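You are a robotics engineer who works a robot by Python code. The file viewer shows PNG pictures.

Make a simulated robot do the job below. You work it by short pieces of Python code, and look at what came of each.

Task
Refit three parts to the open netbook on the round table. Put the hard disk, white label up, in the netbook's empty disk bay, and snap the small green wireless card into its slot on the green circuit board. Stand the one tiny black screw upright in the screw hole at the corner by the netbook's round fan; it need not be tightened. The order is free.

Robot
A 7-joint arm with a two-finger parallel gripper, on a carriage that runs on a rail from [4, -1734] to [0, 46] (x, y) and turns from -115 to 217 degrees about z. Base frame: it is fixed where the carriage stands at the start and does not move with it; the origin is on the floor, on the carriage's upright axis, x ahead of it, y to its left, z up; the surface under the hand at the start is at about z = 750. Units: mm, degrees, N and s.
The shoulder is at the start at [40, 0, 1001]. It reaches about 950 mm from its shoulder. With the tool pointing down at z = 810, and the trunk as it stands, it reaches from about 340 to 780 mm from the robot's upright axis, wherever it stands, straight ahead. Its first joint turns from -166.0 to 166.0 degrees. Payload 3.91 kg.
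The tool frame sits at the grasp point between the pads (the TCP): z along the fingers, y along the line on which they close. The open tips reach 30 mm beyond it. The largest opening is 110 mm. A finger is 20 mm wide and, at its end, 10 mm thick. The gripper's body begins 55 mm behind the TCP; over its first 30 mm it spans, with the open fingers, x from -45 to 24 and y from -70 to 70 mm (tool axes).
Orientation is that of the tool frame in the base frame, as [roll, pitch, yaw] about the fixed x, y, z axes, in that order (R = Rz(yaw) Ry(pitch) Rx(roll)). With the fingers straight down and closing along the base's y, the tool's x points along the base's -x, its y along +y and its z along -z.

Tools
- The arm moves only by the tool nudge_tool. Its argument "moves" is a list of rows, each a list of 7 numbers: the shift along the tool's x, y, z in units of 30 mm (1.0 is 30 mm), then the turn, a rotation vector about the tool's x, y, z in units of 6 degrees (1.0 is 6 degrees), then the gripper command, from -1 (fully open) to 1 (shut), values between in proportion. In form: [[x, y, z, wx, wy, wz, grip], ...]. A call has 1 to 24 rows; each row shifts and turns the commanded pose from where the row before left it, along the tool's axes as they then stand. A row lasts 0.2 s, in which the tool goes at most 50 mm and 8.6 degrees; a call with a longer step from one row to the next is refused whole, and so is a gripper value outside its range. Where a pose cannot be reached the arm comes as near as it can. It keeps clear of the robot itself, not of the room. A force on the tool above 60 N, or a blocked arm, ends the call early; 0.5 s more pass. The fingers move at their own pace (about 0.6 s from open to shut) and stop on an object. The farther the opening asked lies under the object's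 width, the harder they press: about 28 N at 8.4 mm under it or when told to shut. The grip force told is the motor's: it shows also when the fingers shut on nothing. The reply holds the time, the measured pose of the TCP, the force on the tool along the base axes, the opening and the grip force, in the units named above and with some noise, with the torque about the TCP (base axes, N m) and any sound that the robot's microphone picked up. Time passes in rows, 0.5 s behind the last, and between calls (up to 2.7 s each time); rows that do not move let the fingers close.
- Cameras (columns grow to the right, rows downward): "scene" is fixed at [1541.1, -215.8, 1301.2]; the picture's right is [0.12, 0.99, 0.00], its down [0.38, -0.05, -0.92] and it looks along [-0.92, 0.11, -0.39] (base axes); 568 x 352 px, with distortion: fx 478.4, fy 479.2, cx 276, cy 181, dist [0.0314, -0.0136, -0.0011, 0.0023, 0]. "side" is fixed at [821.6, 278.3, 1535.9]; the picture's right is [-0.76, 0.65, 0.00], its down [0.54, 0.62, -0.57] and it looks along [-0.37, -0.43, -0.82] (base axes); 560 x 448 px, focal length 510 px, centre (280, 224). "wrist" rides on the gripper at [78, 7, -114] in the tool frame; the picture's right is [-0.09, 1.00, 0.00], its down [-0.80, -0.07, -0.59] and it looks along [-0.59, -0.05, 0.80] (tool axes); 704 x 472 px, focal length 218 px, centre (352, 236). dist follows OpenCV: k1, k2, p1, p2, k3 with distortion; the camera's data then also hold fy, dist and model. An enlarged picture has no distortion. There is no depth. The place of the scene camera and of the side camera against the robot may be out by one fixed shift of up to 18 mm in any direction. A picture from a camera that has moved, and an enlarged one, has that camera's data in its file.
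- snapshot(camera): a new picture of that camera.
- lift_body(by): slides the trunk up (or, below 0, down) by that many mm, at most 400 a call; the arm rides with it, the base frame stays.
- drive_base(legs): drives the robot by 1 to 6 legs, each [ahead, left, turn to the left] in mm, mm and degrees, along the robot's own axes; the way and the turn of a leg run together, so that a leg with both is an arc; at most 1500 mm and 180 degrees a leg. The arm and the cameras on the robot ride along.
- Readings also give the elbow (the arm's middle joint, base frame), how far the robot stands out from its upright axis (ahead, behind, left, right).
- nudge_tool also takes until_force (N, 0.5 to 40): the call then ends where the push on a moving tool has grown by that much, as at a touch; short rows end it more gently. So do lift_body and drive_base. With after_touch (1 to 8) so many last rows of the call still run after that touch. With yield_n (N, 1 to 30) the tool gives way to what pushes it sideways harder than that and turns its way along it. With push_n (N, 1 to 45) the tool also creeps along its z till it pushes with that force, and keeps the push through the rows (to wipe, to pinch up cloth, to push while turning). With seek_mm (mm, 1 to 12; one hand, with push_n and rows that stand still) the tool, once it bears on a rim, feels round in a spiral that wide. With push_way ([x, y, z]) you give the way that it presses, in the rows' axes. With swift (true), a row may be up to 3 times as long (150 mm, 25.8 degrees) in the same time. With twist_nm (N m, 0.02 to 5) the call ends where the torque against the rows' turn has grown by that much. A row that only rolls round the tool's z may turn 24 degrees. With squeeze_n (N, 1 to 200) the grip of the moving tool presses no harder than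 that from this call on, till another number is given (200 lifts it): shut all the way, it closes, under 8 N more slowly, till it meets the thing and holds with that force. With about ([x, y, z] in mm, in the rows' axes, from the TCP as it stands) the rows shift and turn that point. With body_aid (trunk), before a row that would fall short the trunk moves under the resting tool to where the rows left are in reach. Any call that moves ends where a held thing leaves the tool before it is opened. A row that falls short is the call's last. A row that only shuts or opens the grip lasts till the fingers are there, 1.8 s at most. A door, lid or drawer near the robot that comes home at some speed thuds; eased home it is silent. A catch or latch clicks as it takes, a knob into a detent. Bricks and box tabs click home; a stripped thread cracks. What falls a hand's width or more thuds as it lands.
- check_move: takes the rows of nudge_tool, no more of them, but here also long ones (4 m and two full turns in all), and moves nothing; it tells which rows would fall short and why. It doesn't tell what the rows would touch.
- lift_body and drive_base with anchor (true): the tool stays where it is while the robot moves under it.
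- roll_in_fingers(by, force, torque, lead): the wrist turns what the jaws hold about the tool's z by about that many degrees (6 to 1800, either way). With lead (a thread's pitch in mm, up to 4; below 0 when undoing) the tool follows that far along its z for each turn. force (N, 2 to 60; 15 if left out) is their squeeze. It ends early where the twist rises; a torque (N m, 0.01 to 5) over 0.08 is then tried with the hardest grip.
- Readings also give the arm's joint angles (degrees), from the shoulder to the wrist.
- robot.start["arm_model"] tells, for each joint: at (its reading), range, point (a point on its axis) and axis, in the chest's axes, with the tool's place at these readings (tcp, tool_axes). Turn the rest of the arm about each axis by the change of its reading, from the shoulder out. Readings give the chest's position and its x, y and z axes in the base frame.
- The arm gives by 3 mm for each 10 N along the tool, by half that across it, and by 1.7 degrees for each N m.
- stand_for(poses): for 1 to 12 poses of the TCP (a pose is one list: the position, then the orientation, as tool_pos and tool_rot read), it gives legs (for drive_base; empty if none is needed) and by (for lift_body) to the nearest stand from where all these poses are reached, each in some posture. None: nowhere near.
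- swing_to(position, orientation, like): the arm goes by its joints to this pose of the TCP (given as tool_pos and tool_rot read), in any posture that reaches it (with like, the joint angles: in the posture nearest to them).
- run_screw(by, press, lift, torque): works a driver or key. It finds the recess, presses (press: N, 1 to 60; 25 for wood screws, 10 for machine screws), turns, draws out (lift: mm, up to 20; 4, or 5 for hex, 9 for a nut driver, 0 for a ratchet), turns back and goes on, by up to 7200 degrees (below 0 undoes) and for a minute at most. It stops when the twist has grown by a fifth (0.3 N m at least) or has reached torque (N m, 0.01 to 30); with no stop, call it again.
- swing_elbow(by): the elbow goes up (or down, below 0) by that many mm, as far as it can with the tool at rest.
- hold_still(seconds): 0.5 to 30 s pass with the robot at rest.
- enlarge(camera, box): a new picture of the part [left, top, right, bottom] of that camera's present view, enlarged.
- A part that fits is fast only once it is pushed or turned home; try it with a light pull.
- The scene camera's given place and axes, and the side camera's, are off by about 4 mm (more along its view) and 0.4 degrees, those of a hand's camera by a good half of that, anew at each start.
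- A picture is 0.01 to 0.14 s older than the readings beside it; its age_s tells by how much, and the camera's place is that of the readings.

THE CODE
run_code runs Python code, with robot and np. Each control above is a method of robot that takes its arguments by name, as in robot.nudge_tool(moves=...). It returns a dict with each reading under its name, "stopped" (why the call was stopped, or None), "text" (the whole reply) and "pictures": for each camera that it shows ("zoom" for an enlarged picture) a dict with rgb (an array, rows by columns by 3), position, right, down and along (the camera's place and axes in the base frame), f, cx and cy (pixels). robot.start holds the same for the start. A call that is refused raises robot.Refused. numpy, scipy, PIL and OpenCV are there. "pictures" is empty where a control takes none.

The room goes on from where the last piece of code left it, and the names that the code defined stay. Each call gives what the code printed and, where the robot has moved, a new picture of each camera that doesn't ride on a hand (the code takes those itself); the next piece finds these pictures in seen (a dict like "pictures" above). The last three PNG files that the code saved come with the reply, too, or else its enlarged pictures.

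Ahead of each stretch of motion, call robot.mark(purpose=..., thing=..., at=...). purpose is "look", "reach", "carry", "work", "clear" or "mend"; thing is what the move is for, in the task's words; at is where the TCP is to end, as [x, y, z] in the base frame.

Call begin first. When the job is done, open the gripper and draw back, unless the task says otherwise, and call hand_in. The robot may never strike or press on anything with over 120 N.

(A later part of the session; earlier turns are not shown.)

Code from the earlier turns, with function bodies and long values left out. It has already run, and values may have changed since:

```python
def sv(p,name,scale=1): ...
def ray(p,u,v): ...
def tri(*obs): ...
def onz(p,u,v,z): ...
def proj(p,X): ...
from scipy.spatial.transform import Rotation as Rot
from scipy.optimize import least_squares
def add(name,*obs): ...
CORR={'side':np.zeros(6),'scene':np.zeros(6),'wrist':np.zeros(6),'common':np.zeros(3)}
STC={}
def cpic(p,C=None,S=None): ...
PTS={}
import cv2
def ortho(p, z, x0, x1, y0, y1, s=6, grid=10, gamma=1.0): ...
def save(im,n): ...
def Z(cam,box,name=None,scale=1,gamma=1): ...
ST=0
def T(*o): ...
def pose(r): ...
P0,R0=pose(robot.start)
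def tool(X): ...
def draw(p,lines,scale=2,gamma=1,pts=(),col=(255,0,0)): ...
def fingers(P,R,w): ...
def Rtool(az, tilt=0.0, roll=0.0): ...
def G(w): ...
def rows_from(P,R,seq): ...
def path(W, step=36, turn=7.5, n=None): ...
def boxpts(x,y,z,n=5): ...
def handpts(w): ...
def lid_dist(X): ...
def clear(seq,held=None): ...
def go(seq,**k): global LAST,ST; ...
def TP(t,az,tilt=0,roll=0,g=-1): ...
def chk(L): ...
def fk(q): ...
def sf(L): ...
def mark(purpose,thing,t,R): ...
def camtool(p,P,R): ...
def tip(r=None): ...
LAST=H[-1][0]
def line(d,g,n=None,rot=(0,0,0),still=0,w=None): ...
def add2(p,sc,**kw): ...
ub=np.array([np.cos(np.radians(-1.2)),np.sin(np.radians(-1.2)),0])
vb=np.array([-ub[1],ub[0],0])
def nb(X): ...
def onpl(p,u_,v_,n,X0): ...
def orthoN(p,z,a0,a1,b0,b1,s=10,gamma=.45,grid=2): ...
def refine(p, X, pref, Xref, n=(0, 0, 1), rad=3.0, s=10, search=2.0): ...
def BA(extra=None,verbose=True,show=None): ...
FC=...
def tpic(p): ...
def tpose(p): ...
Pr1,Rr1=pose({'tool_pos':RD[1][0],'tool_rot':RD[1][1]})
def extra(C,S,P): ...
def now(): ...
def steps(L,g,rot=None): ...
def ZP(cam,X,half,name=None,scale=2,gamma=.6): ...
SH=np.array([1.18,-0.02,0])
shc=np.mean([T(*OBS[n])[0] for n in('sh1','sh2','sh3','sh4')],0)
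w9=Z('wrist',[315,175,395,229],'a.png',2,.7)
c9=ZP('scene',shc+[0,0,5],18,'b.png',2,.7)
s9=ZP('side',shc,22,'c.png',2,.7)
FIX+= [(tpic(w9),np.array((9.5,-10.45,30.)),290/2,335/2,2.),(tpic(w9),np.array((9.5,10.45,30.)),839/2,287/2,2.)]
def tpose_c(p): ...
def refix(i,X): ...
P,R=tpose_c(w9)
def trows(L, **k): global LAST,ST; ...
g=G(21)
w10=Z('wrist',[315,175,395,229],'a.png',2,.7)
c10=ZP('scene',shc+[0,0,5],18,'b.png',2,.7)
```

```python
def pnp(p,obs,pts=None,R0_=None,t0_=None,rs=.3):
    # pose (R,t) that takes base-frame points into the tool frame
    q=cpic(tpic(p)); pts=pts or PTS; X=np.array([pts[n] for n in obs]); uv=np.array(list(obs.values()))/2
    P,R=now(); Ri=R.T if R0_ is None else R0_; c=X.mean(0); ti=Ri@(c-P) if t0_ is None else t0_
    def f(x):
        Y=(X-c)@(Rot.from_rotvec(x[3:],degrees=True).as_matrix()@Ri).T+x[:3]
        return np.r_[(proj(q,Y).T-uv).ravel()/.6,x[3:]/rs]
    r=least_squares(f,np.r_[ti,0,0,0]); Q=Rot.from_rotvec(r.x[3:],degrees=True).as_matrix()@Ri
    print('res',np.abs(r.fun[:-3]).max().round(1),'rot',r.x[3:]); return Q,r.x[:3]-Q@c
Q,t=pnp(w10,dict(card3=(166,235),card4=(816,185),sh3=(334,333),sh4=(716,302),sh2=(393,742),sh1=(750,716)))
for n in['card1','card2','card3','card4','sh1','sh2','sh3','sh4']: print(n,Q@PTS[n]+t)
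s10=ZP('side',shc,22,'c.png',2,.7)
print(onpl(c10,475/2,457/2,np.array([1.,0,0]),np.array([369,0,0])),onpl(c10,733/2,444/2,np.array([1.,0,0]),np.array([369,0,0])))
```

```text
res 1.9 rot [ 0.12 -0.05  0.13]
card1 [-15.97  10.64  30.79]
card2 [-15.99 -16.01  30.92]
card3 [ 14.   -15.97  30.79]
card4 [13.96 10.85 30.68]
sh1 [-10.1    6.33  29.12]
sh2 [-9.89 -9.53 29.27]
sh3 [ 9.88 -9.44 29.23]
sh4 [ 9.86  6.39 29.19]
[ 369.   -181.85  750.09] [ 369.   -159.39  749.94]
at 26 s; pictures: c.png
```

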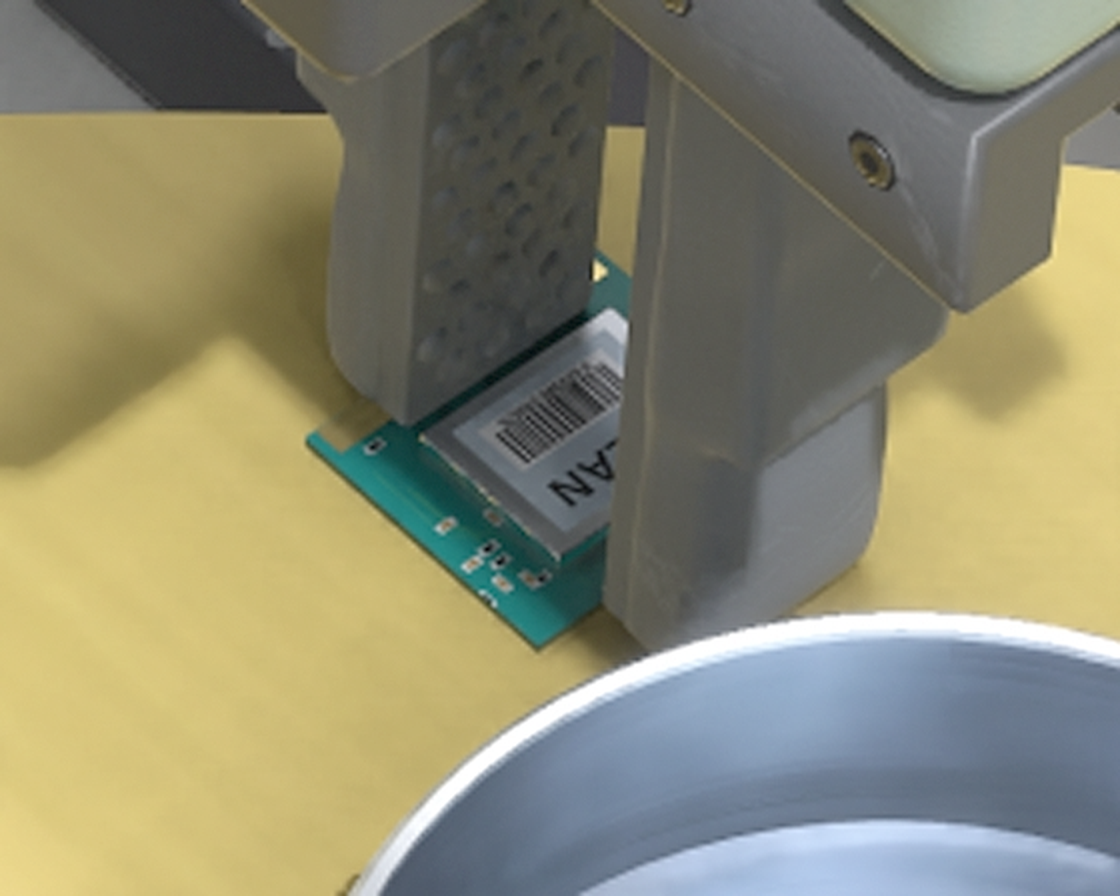

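```python
trows([(0,-1.2,.1,0,0,0,g)]+[(0,0,.35,0,0,0,g)]*6,until_force=3)
w10b=Z('wrist',[315,175,395,229],'a.png',2,.7); c10b=ZP('scene',shc+[0,0,5],18,'b.png',2,.7)
def track(pa,pb,pts,rad=22,search=70):
    A=cv2.resize(pa['rgb'],None,fx=2,fy=2,interpolation=cv2.INTER_CUBIC);B=cv2.resize(pb['rgb'],None,fx=2,fy=2,interpolation=cv2.INTER_CUBIC);out={}
    pad=rad+search;A=cv2.copyMakeBorder(A,pad,pad,pad,pad,cv2.BORDER_REPLICATE);B=cv2.copyMakeBorder(B,pad,pad,pad,pad,cv2.BORDER_REPLICATE)
    for n,(a,b) in pts.items():
        a,b=int(a),int(b);m=cv2.matchTemplate(B[b:b+2*pad,a:a+2*pad],A[b+search:b+search+2*rad,a+search:a+search+2*rad],cv2.TM_CCOEFF_NORMED);i,j=np.unravel_index(m.argmax(),m.shape);out[n]=(int(a+j-search),int(b+i-search))
    return out
CP=track(w10,w10b,dict(card3=(166,235),card4=(816,185),sh3=(334,333),sh4=(716,302),sh2=(393,742),sh1=(750,716)));print(CP)
Q,t=pnp(w10b,CP)
for n in['card1','card2','card3','card4','sh1','sh2','sh3','sh4']: print(n,Q@PTS[n]+t)
```

```text
clock: 27.2
tool_pos: [359.3, -170.9, 781.0]
tool_rot: [-179.5, 0.2, -179.8]
wrist_force: [0.9, -0.3, -0.2]
wrist_torque: [0.02, 0.02, -0.02]
grip_width: 20.9
grasp_force: 0.0
stopped in row 4: the force on the tool changed by as much as was asked; the commanded pose now lies on the row's line, as far along as the tool got
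tip [ 359.41 -171.16  751.  ]
{'card3': (190, 239), 'card4': (840, 189), 'sh3': (358, 338), 'sh4': (740, 305), 'sh2': (415, 745), 'sh1': (772, 719)}
res 1.9 rot [0.21 0.01 0.13]
card1 [-16.23  11.6   30.84]
card2 [-16.25 -15.05  30.92]
card3 [ 13.74 -15.01  30.76]
card4 [13.7  11.81 30.69]
sh1 [-10.36   7.3   29.16]
sh2 [-10.15  -8.57  29.28]
sh3 [ 9.62 -8.47 29.22]
sh4 [ 9.6   7.35 29.2 ]
at 27 s; pictures: scene, side, a.png, b.png
```

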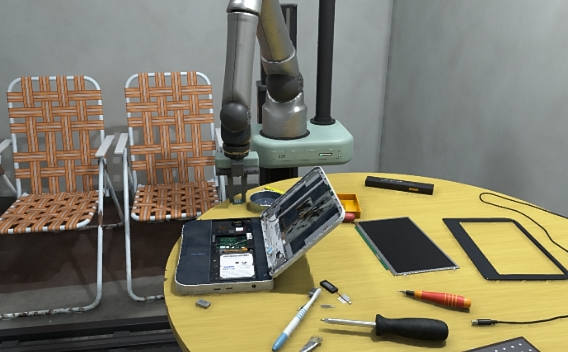

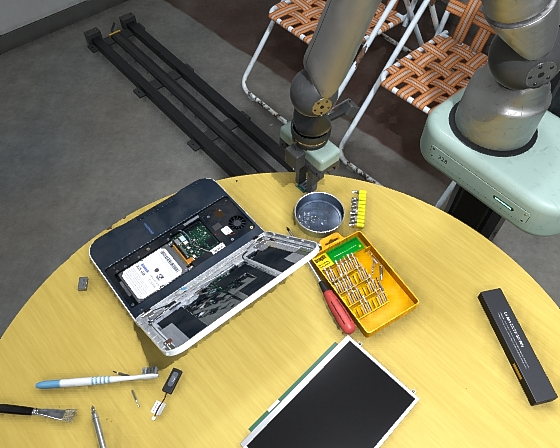

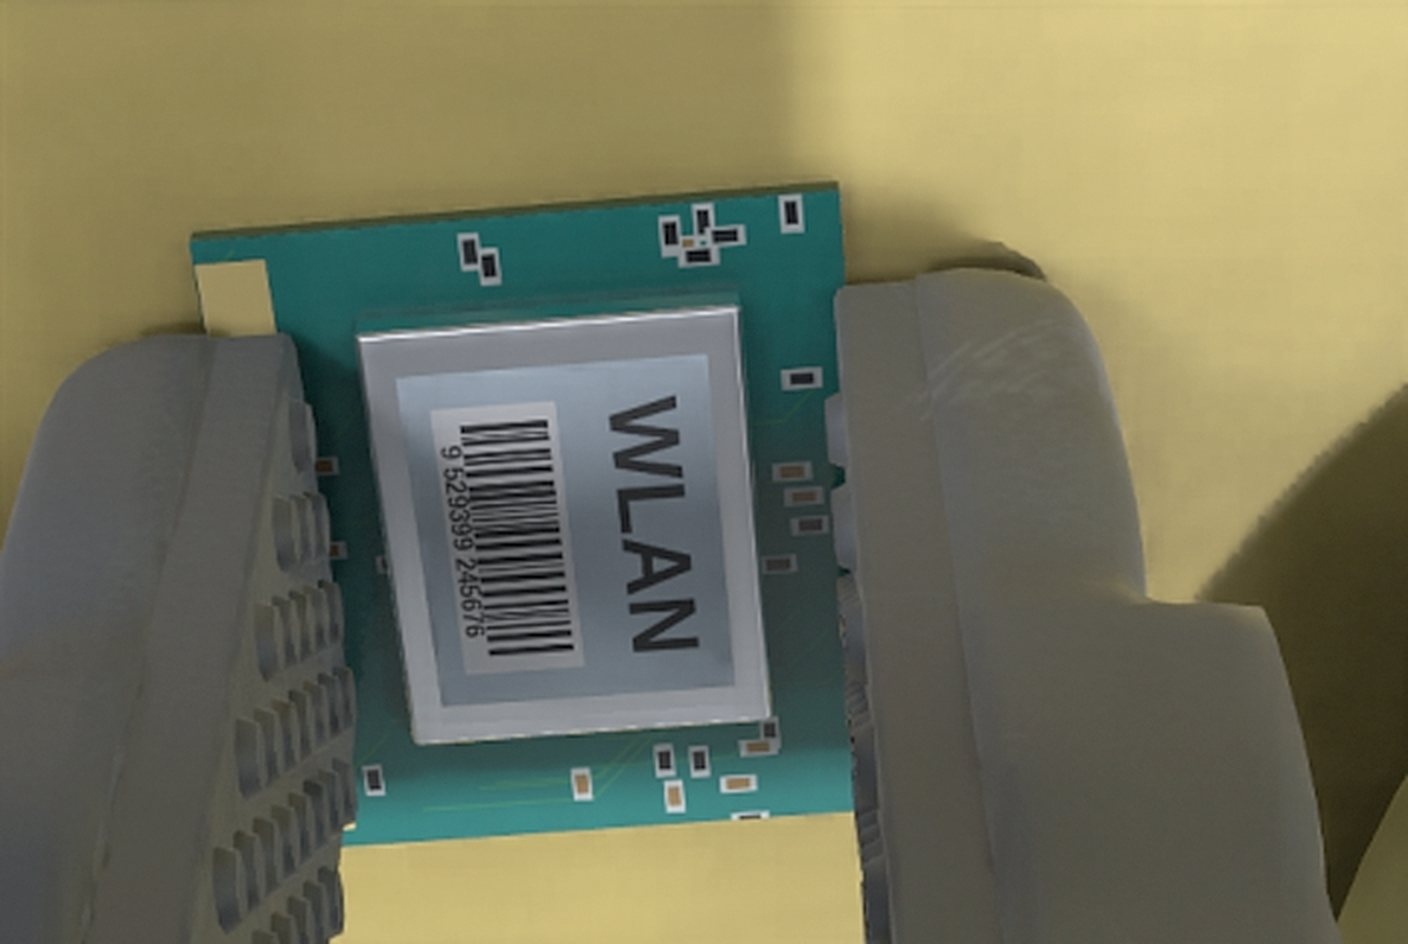

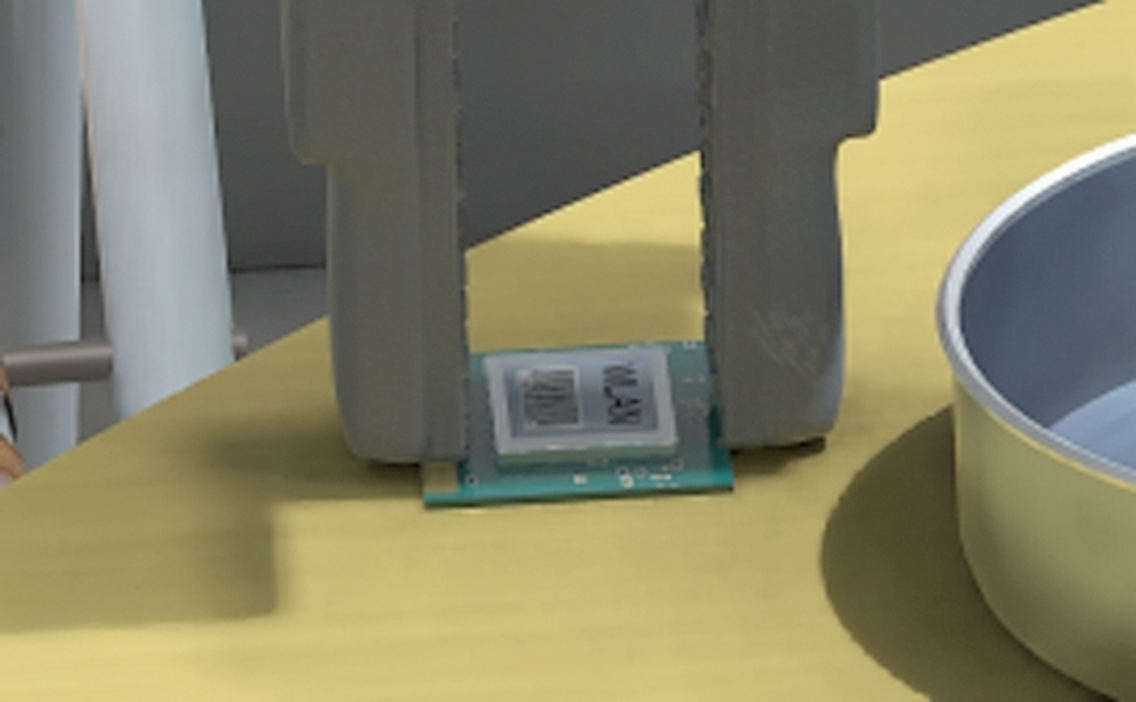

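```python
trows([(0,0,.45,0,0,0,g),(0,0,0,0,0,0,1),(0,0,0,0,0,0,1),(0,0,0,0,0,0,1)],squeeze_n=14)
w11=Z('wrist',[315,175,395,229],'a.png',2,.7); c11=ZP('scene',shc+[0,0,5],18,'b.png',2,.7)
CP=track(w10b,w11,CP);print(CP)
```

```text
clock: 28.4
tool_pos: [359.3, -170.9, 780.9]
tool_rot: [-179.6, 0.2, -179.8]
wrist_force: [-0.2, 0.1, 3.5]
mean force: [-0.02, 0.23, 3.2]
wrist_torque: [0.01, 0.02, 0.0]
grip_width: 15.2
grasp_force: 13.5
tip [ 359.41 -171.11  750.9 ]
{'card3': (205, 240), 'card4': (855, 189), 'sh3': (374, 338), 'sh4': (755, 305), 'sh2': (431, 747), 'sh1': (774, 720)}
at 28 s; pictures: scene, side, a.png, b.png
```

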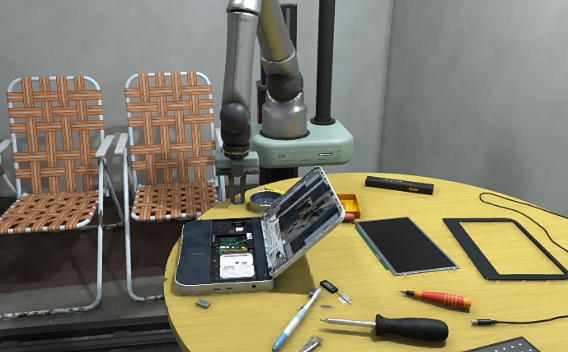

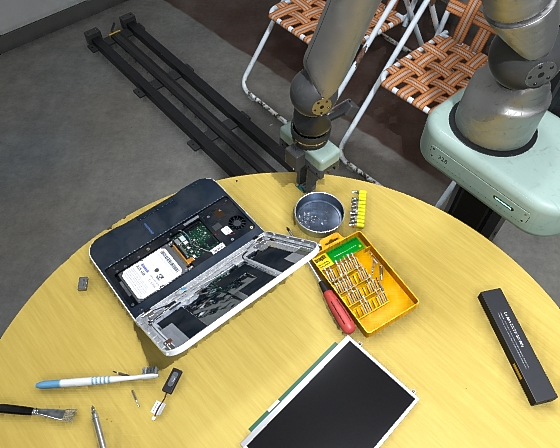

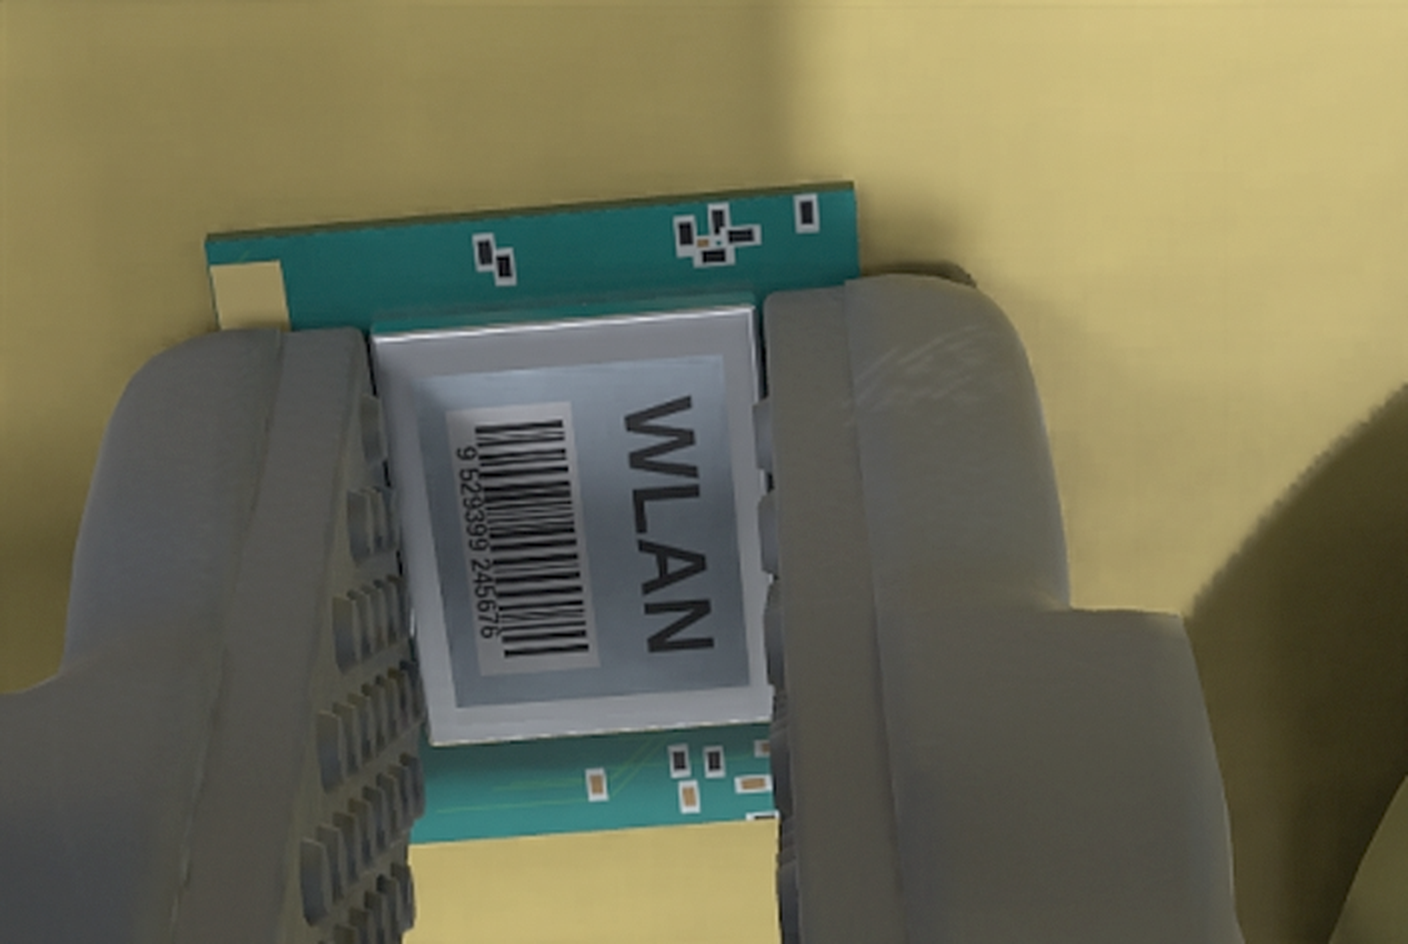

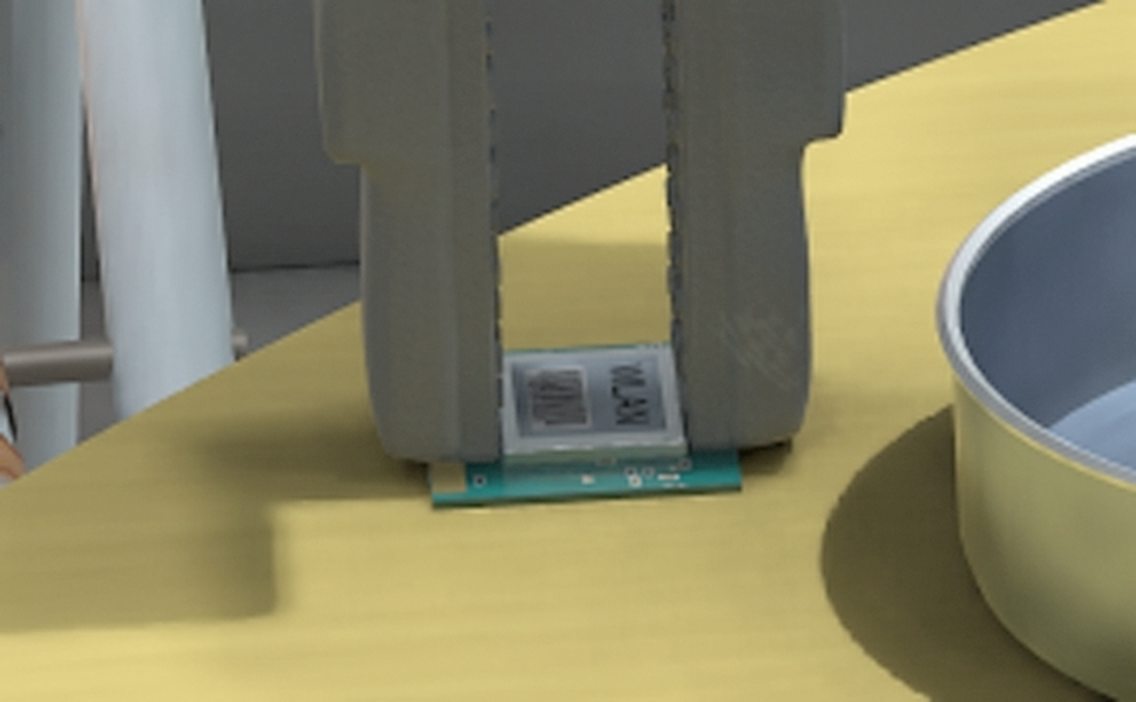

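```python
def azt(R):
    # inverse of Rtool
    f=lambda x:Rot.from_matrix(Rtool(*x).T@R).as_rotvec()
    a0=np.degrees(np.arctan2(R[1,0],R[0,0]))%360
    return least_squares(f,[a0,0,0]).x
B0=(PTS['boss1']+PTS['boss2'])/2+SH
slot=(PTS['roofFL']+PTS['roofFR'])/2+SH; print(slot)
tg=slot-1.3*ub+15.9*vb; tg[2]=778
P,R=now(); a0=azt(R); t0=tip(); print(a0)
a1=a0+[-1.4,0,0]
seq=path([[*t0,*a0,1],[t0[0]+4,t0[1]-1,772,*a0,1],[450,-192,805,*((a0+a1)/2),1],[tg[0]-20,tg[1],797,*a1,1],[*tg,*a1,1]],step=26)
print(len(seq),clear([(p,r,G(16)) for p,r,_ in seq]))
mark('carry','wireless card',[tg[0],tg[1],765],R)
go(seq+[seq[-1]])
w12=Z('wrist',[315,175,395,229]); w12b=Z('wrist',[280,140,430,240],'a.png',2,.55); c12=ZP('scene',tg-[0,0,6],25,'b.png',2,.55); s12=ZP('side',tg-[0,0,6],40,'c.png',2,.55)
print(track(w11,w12,CP))
```

```text
[ 591.24 -225.86  764.34]
[180.2   0.2   0.4]
12 [120. 121. 105.  89.  75.  66.  65.  68.  70.  70.  66.  65.]
clock: 29.8
tool_pos: [439.0, -188.3, 834.7]
tool_rot: [-179.5, -0.1, 179.7]
wrist_force: [0.1, -0.1, -0.8]
wrist_torque: [0.0, -0.01, 0.01]
grip_width: 0.0
grasp_force: 2.8
joint angles: [28.8, 28.0, 4.3, 118.7, -4.4, 33.3, -21.1]
elbow: [225.4, -96.9, 1318.5]
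joints allow a turn about the tool's z of: [250.0, -200.0]
trunk travel left (down, up): [-446.0, 144.0]
robot x, y, heading: [-0.1, -1.1, -0.1]
stands out: [496.0, 209.0, 256.0, 1944.0]
chest position: [0.9, -0.4, 1001.3]
chest axes: [[1.0, 0.0, 0.0001], [0.0, 1.0, -0.0001], [-0.0001, 0.0001, 1.0]]
stopped in row 5: the held thing left the tool; the commanded pose is now the measured one
tip [ 438.95 -188.56  804.7 ]
{'card3': (212, 237), 'card4': (801, 126), 'sh3': (405, 292), 'sh4': (716, 362), 'sh2': (468, 769), 'sh1': (784, 790)}
at 30 s; pictures: scene, side, a.png, b.png, c.png
```

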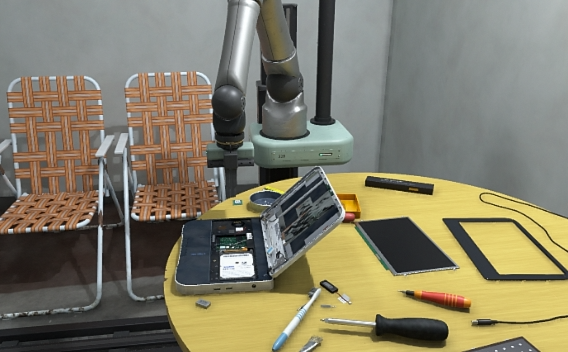

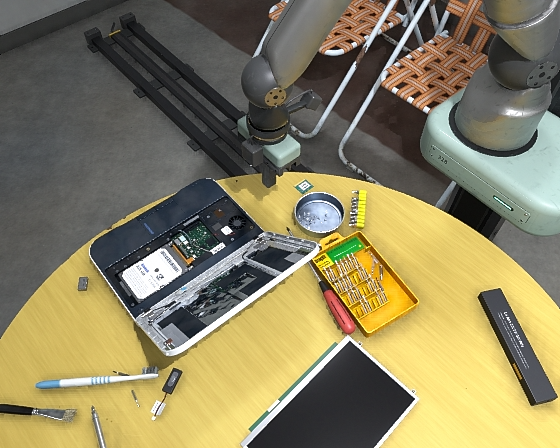

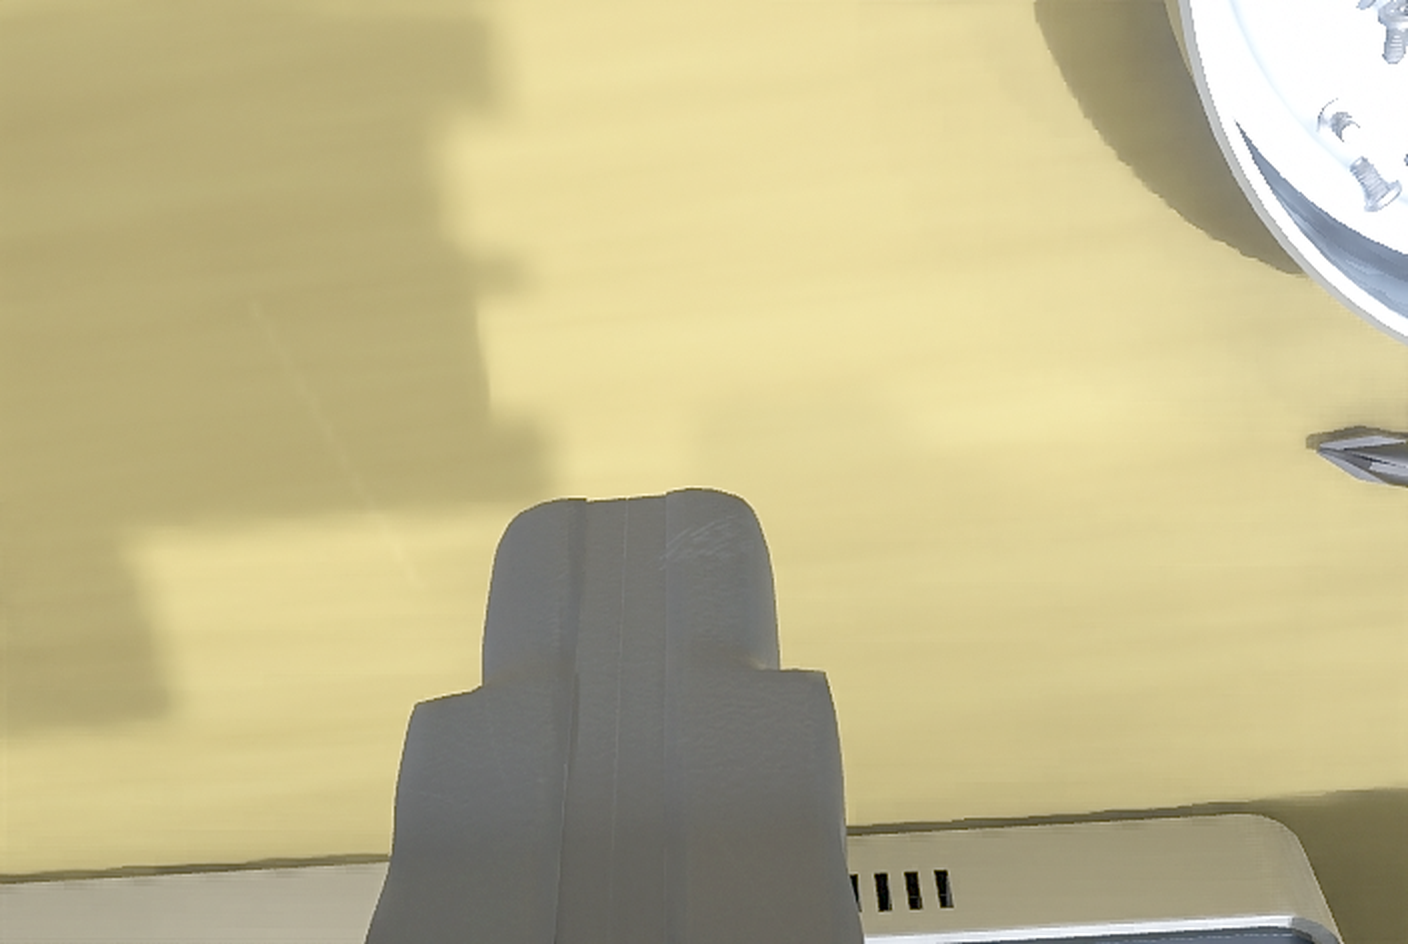

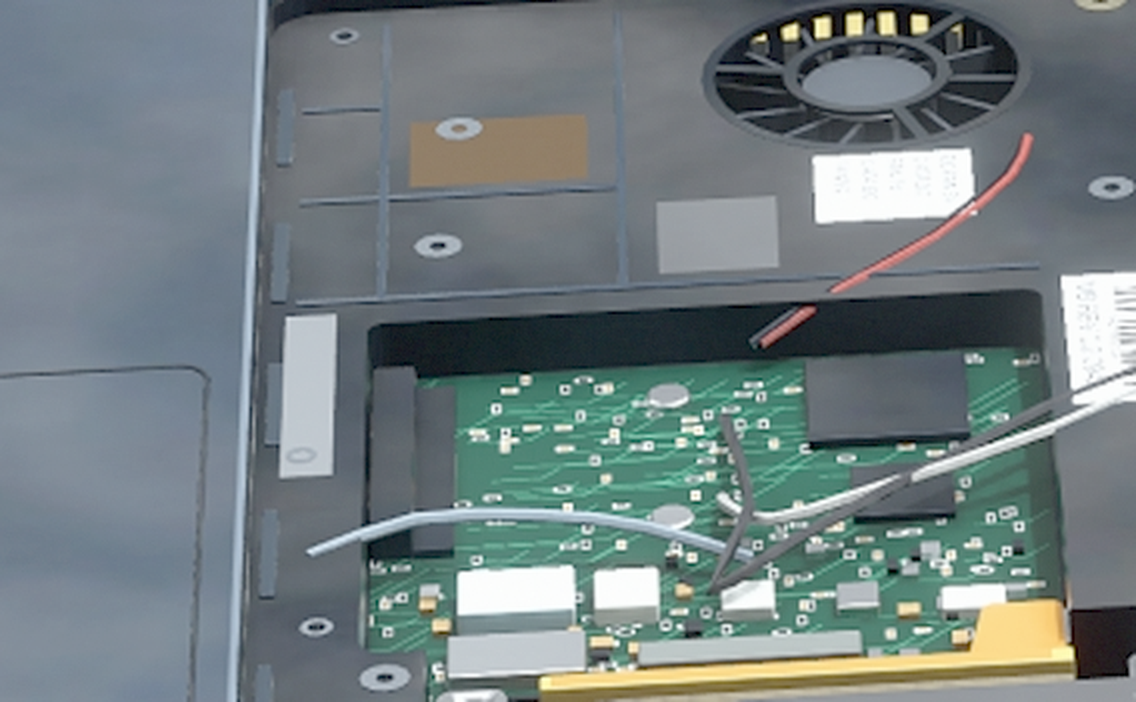

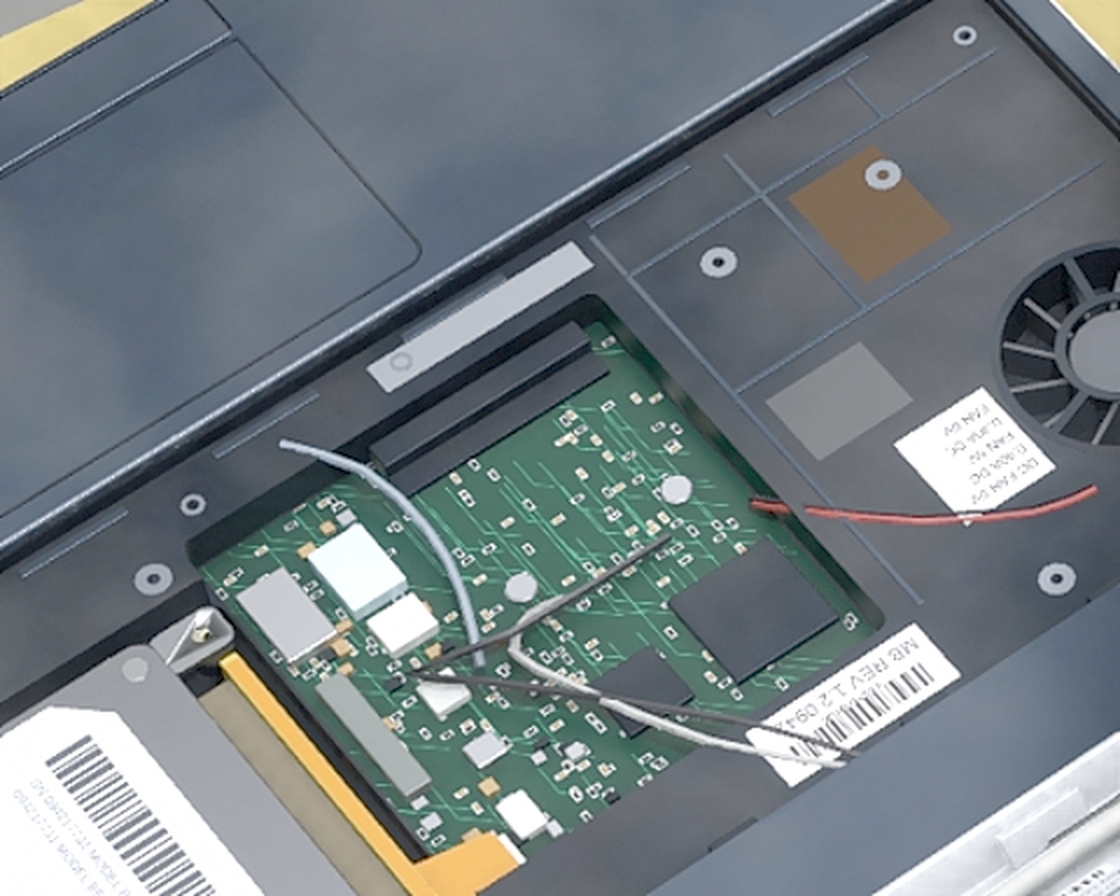

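```python
s13=ZP('side',shc,22,'a.png',2,.7); c13=ZP('scene',shc,14); w13=ZP('wrist',shc,45,'b.png',2,.7)
w14=ZP('wrist',PTS['screw'],20,'c.png',2,.6)
```

```text
at 30 s; pictures: a.png, b.png, c.png
```

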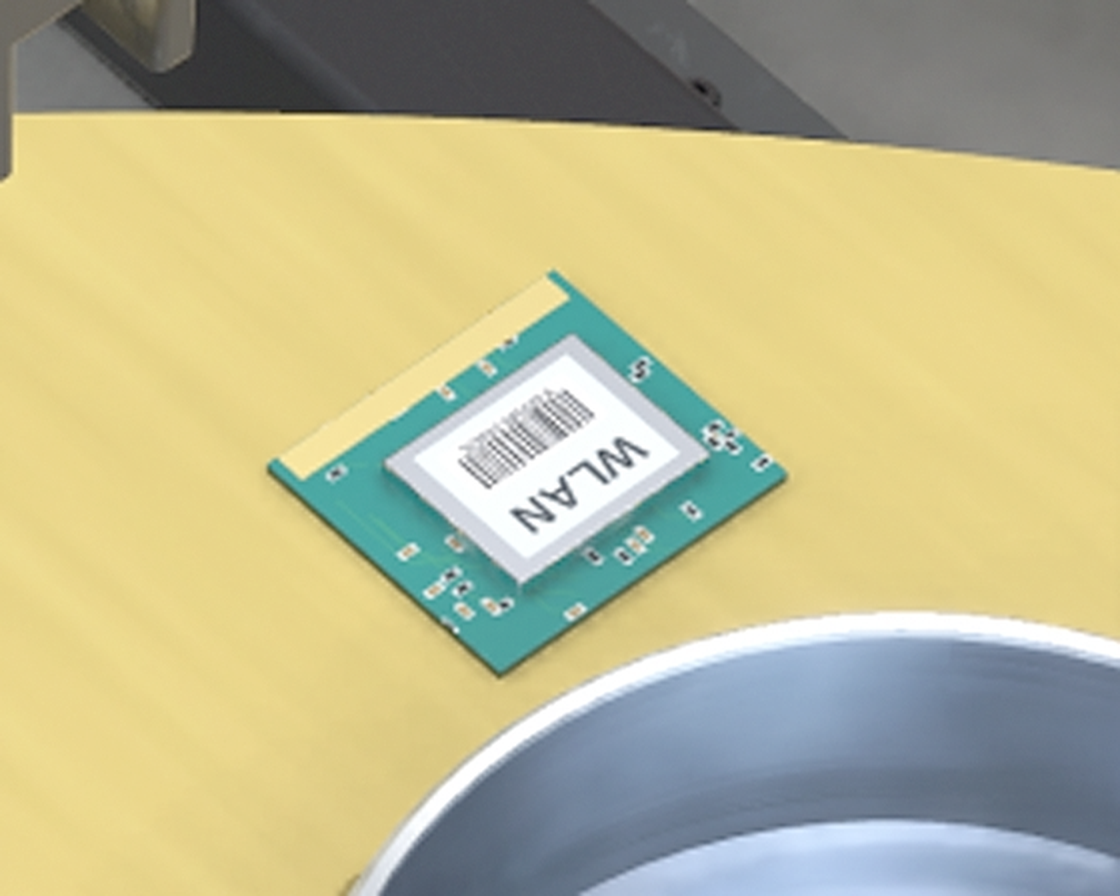

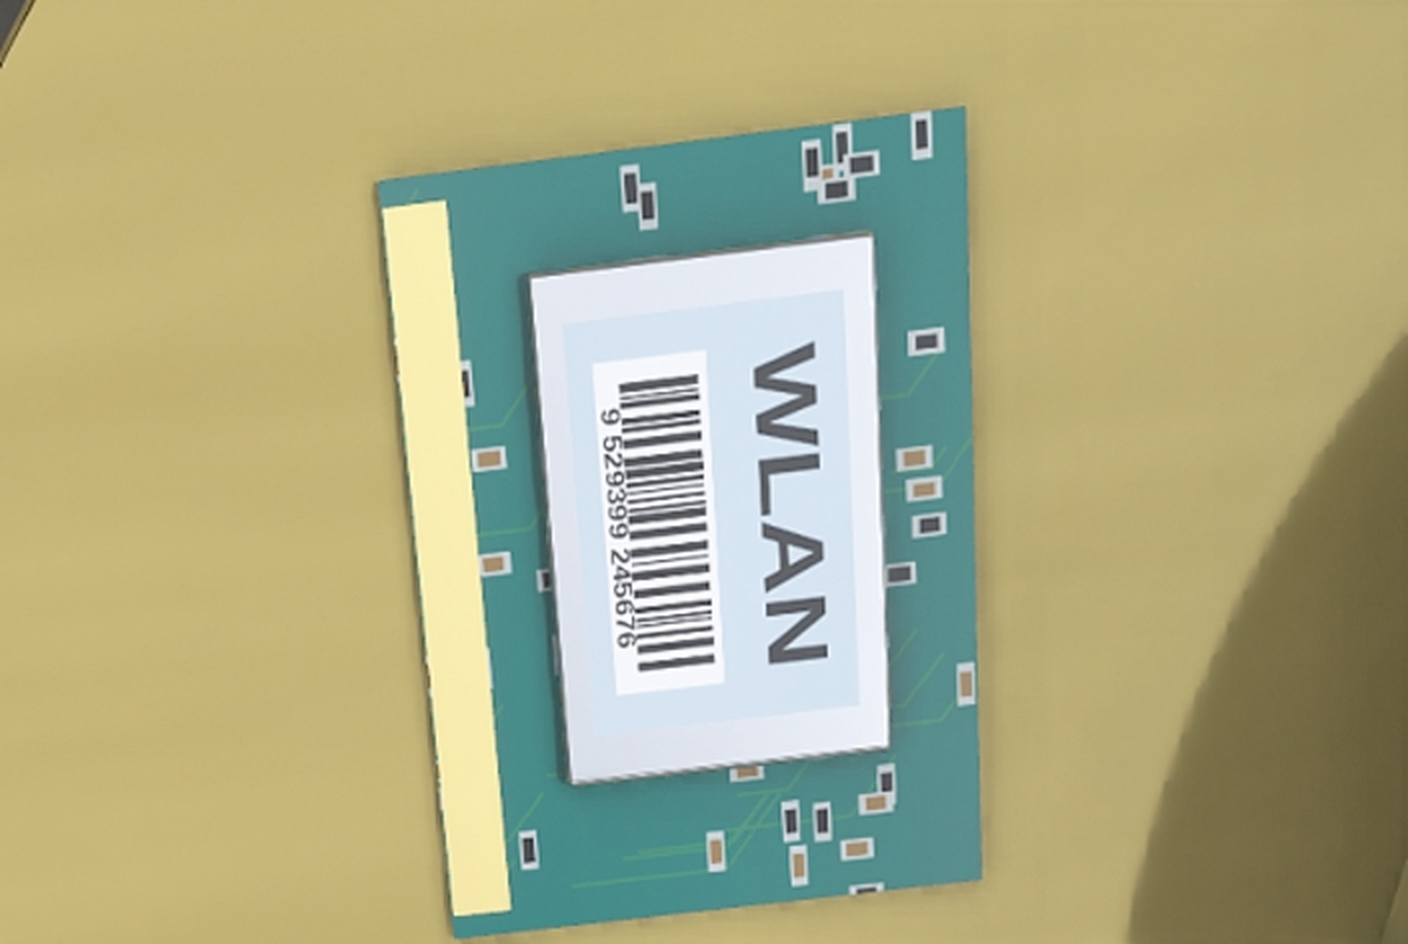

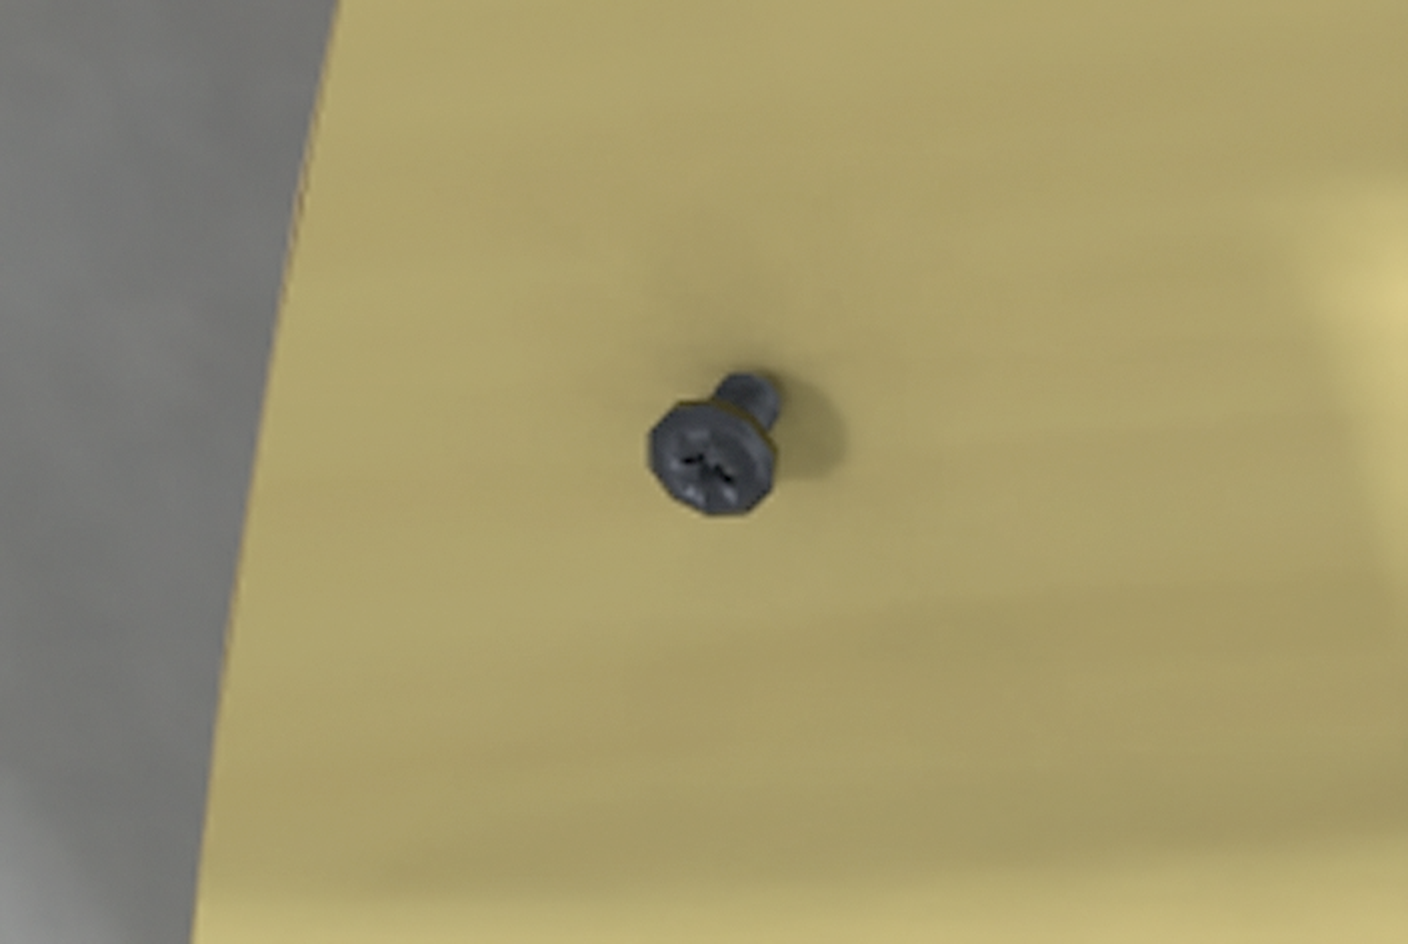

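```python
wa=Z('wrist',[330,186,364,209],'a.png',1.5,.6)
ca=ZP('scene',tip()+[0,0,8],12,'b.png',2,.5)
im=cv2.resize((255*(w11['rgb'][120:240,150:420]/255.)**.6).astype(np.uint8),None,fx=5,fy=5,interpolation=cv2.INTER_CUBIC); save(im,'c.png')
```

```text
at 30 s; pictures: a.png, b.png, c.png
```

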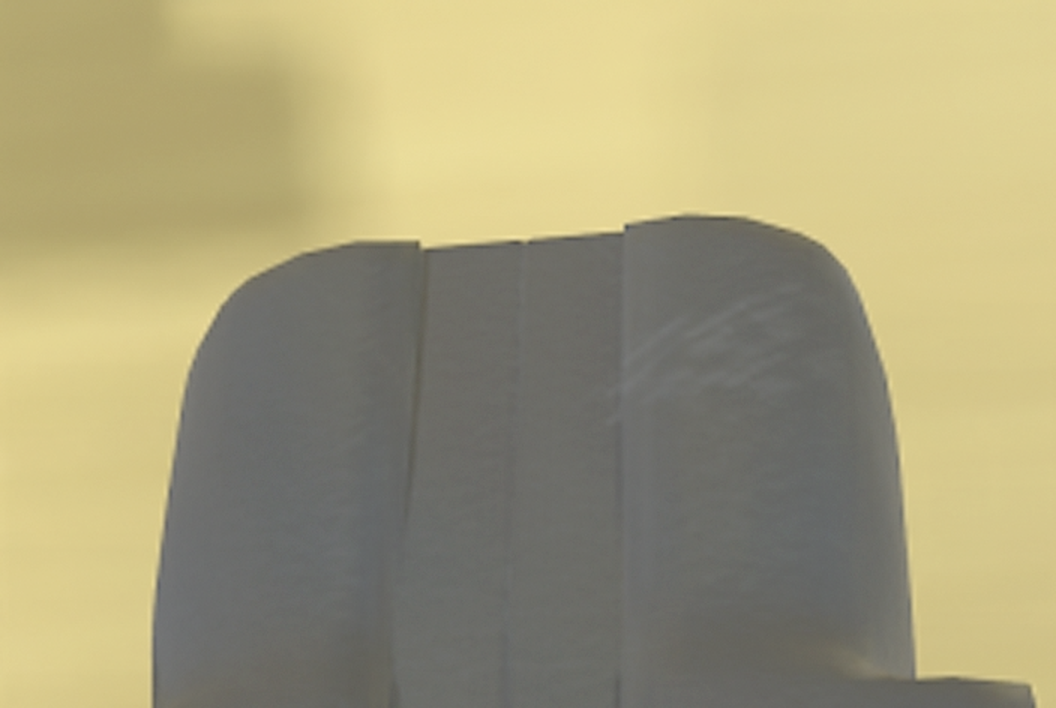

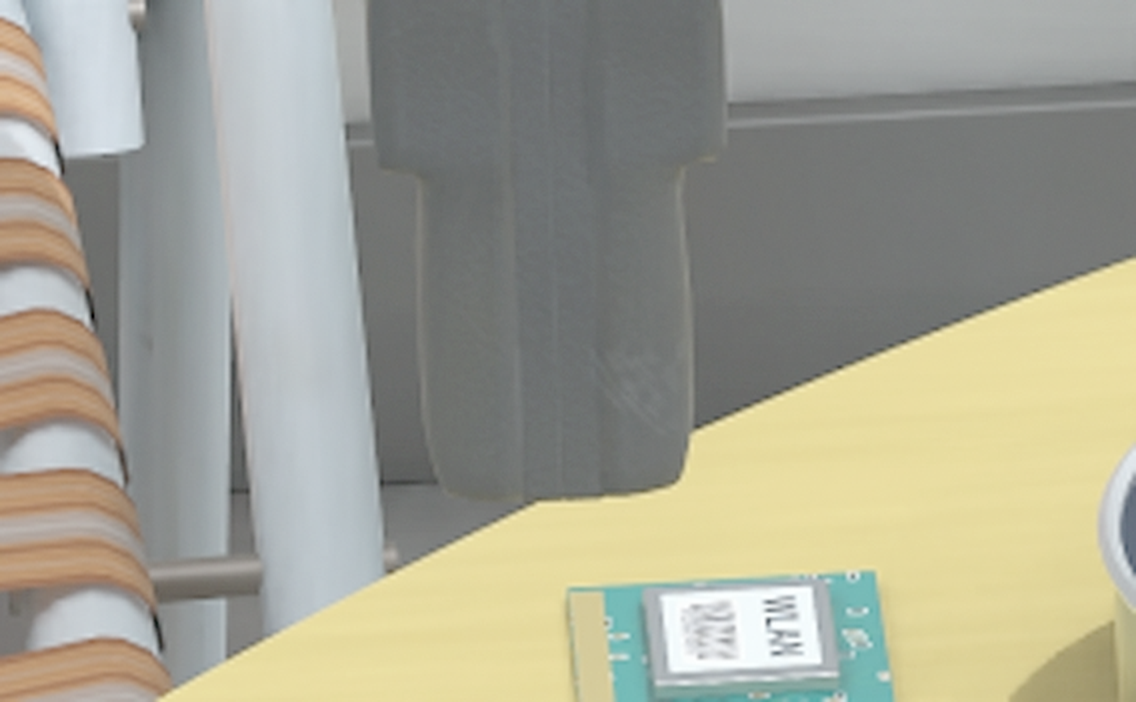

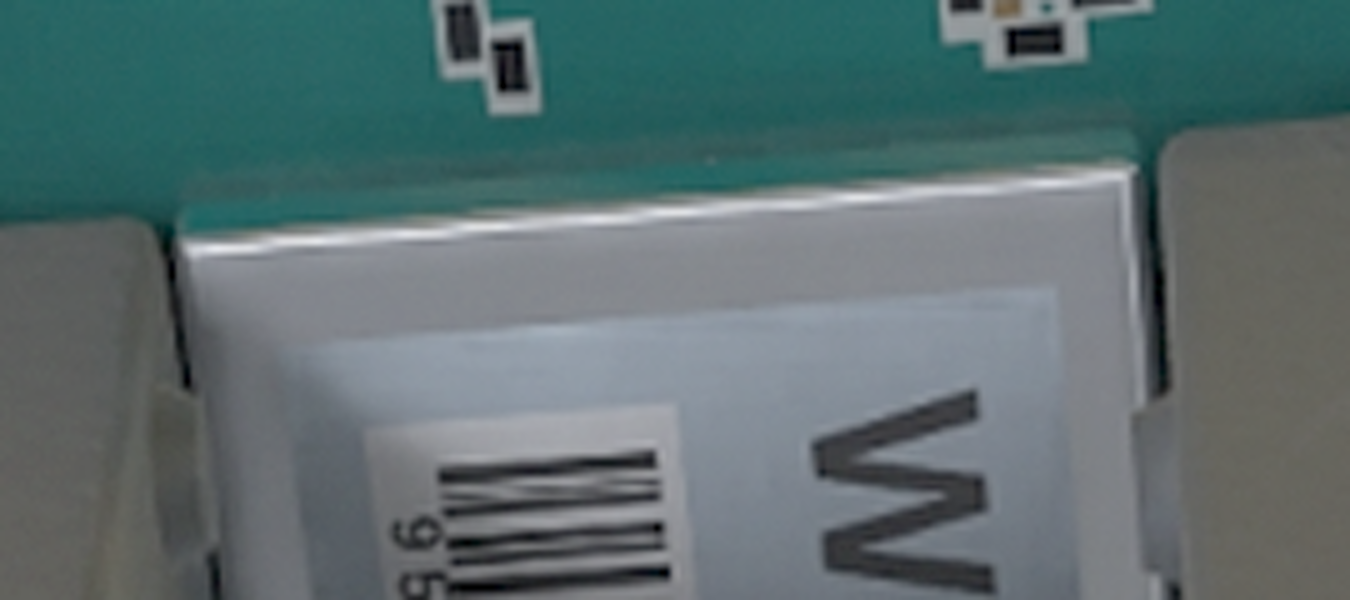

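```python
add2(w13,2,k3=(378,182),k4=(965,106),k2=(454,938),k1=(982,879),t3=(530,277),t4=(872,234),t2=(572,782),t1=(889,746))
add2(s13,2,k1=(500,671),k2=(267,467),k3=(551,269),k4=(789,474),t1=(520,584),t2=(385,464),t3=(573,334),t4=(711,455))
add2(w14,2,screw=(706,466))
BA(extra,show=['k1','k2','k3','k4','t1','t2','t3','t4','screw'])
P,R=tpose_c(w13); tv=P+30*R[:,2]; print(tv,azt(R),tip(),azt(now()[1]))
shc=np.mean([PTS[n] for n in('t1','t2','t3','t4')],0); e=PTS['k1']+PTS['k2']-PTS['k3']-PTS['k4']; cy=np.degrees(np.arctan2(e[1],e[0])); print(shc,cy)
def rel(W,Pv,Rv,**k):
    # path planned from the pose that the pictures give
    t=Pv+30*Rv[:,2]; a=azt(Rv); a[0]+=360*np.round((W[1][3]-a[0])/360)
    seq=path([[*t,*a,W[0]]]+W[1:],**k); return seq,rows_from(Pv,Rv,seq)
def run(rows,**k):
    global LAST,ST
    for i in range(0,len(rows),24):
        LAST=robot.nudge_tool(moves=rows[i:i+24],**k); ST+=1
        if LAST['stopped']: break
    print('\n'.join(l for l in LAST['text'].split('\n') if not l.startswith(('elbow','joint','trunk','robot x','stands','chest')))); print('tip',tip())
gx=shc[0]+1.8
seq,rows=rel([G(10),[gx+15,shc[1]-2,782,180+cy,0,0,G(21)],[gx,shc[1],754.5,180+cy,0,0,G(21)]],P,R,step=26)
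for r in rows: r[6]=G(21)
mark('mend','wireless card',[gx,shc[1],750],R)
run(rows+[[0,0,0,0,0,0,G(21)]],squeeze_n=200)
w15=Z('wrist',[315,175,395,229],'a.png',2,.7); c15=ZP('scene',shc+[0,0,5],18,'b.png',2,.7)
```

```text
big he1 side None [-1.51  1.83]
cost 87.21569375834787 {'side': array([-1.99, -0.46,  3.99,  0.23,  0.12, -0.25]), 'scene': array([ 2.01, -0.56,  7.82,  0.12, -0.05,  0.28]), 'wrist': array([ 2.76,  1.39, -1.48,  0.25, -0.  ,  0.01]), 'common': array([-6.15,  1.59, -5.97])}
{0: array([-0.  ,  0.54,  0.18, -0.05,  0.  , -0.11]), 1: array([ 0.37, -0.25,  0.56, -0.04,  0.05, -0.01]), 2: array([-0.03,  0.63,  0.76, -0.04, -0.02, -0.02]), 5: array([-0.35,  0.04,  0.89, -0.02, -0.02,  0.08]), 6: array([-0.95, -0.47, -0.76,  0.01,  0.16, -0.  ]), 9: array([-0.09, -0.56,  0.11, -0.04,  0.09,  0.13]), 13: array([ 0.47, -0.48, -1.17,  0.  ,  0.01, -0.  ])}
k1 [ 379.24 -159.57  749.72]
k2 [ 379.37 -186.35  749.36]
k3 [ 349.46 -186.51  749.78]
k4 [ 349.24 -159.71  749.43]
t1 [ 373.12 -164.12  751.02]
t2 [ 373.16 -179.73  750.97]
t3 [ 353.52 -179.87  751.13]
t4 [ 353.42 -164.16  750.9 ]
screw [ 457.51 -266.6   753.82]
[ 438.44 -188.58  803.03] [179.8   -0.12   0.45] [ 438.95 -188.56  804.7 ] [179.7  -0.1   0.5]
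[ 363.3  -171.97  751.  ] 0.29187039172746043
clock: 31.4
tool_pos: [364.8, -170.7, 785.5]
tool_rot: [179.8, 0.0, -179.7]
wrist_force: [0.6, 0.0, -0.6]
wrist_torque: [-0.01, -0.02, 0.03]
grip_width: 20.9
grasp_force: 0.1
tip [ 364.8 -170.6  755.5]
at 31 s; pictures: scene, side, a.png, b.png
```

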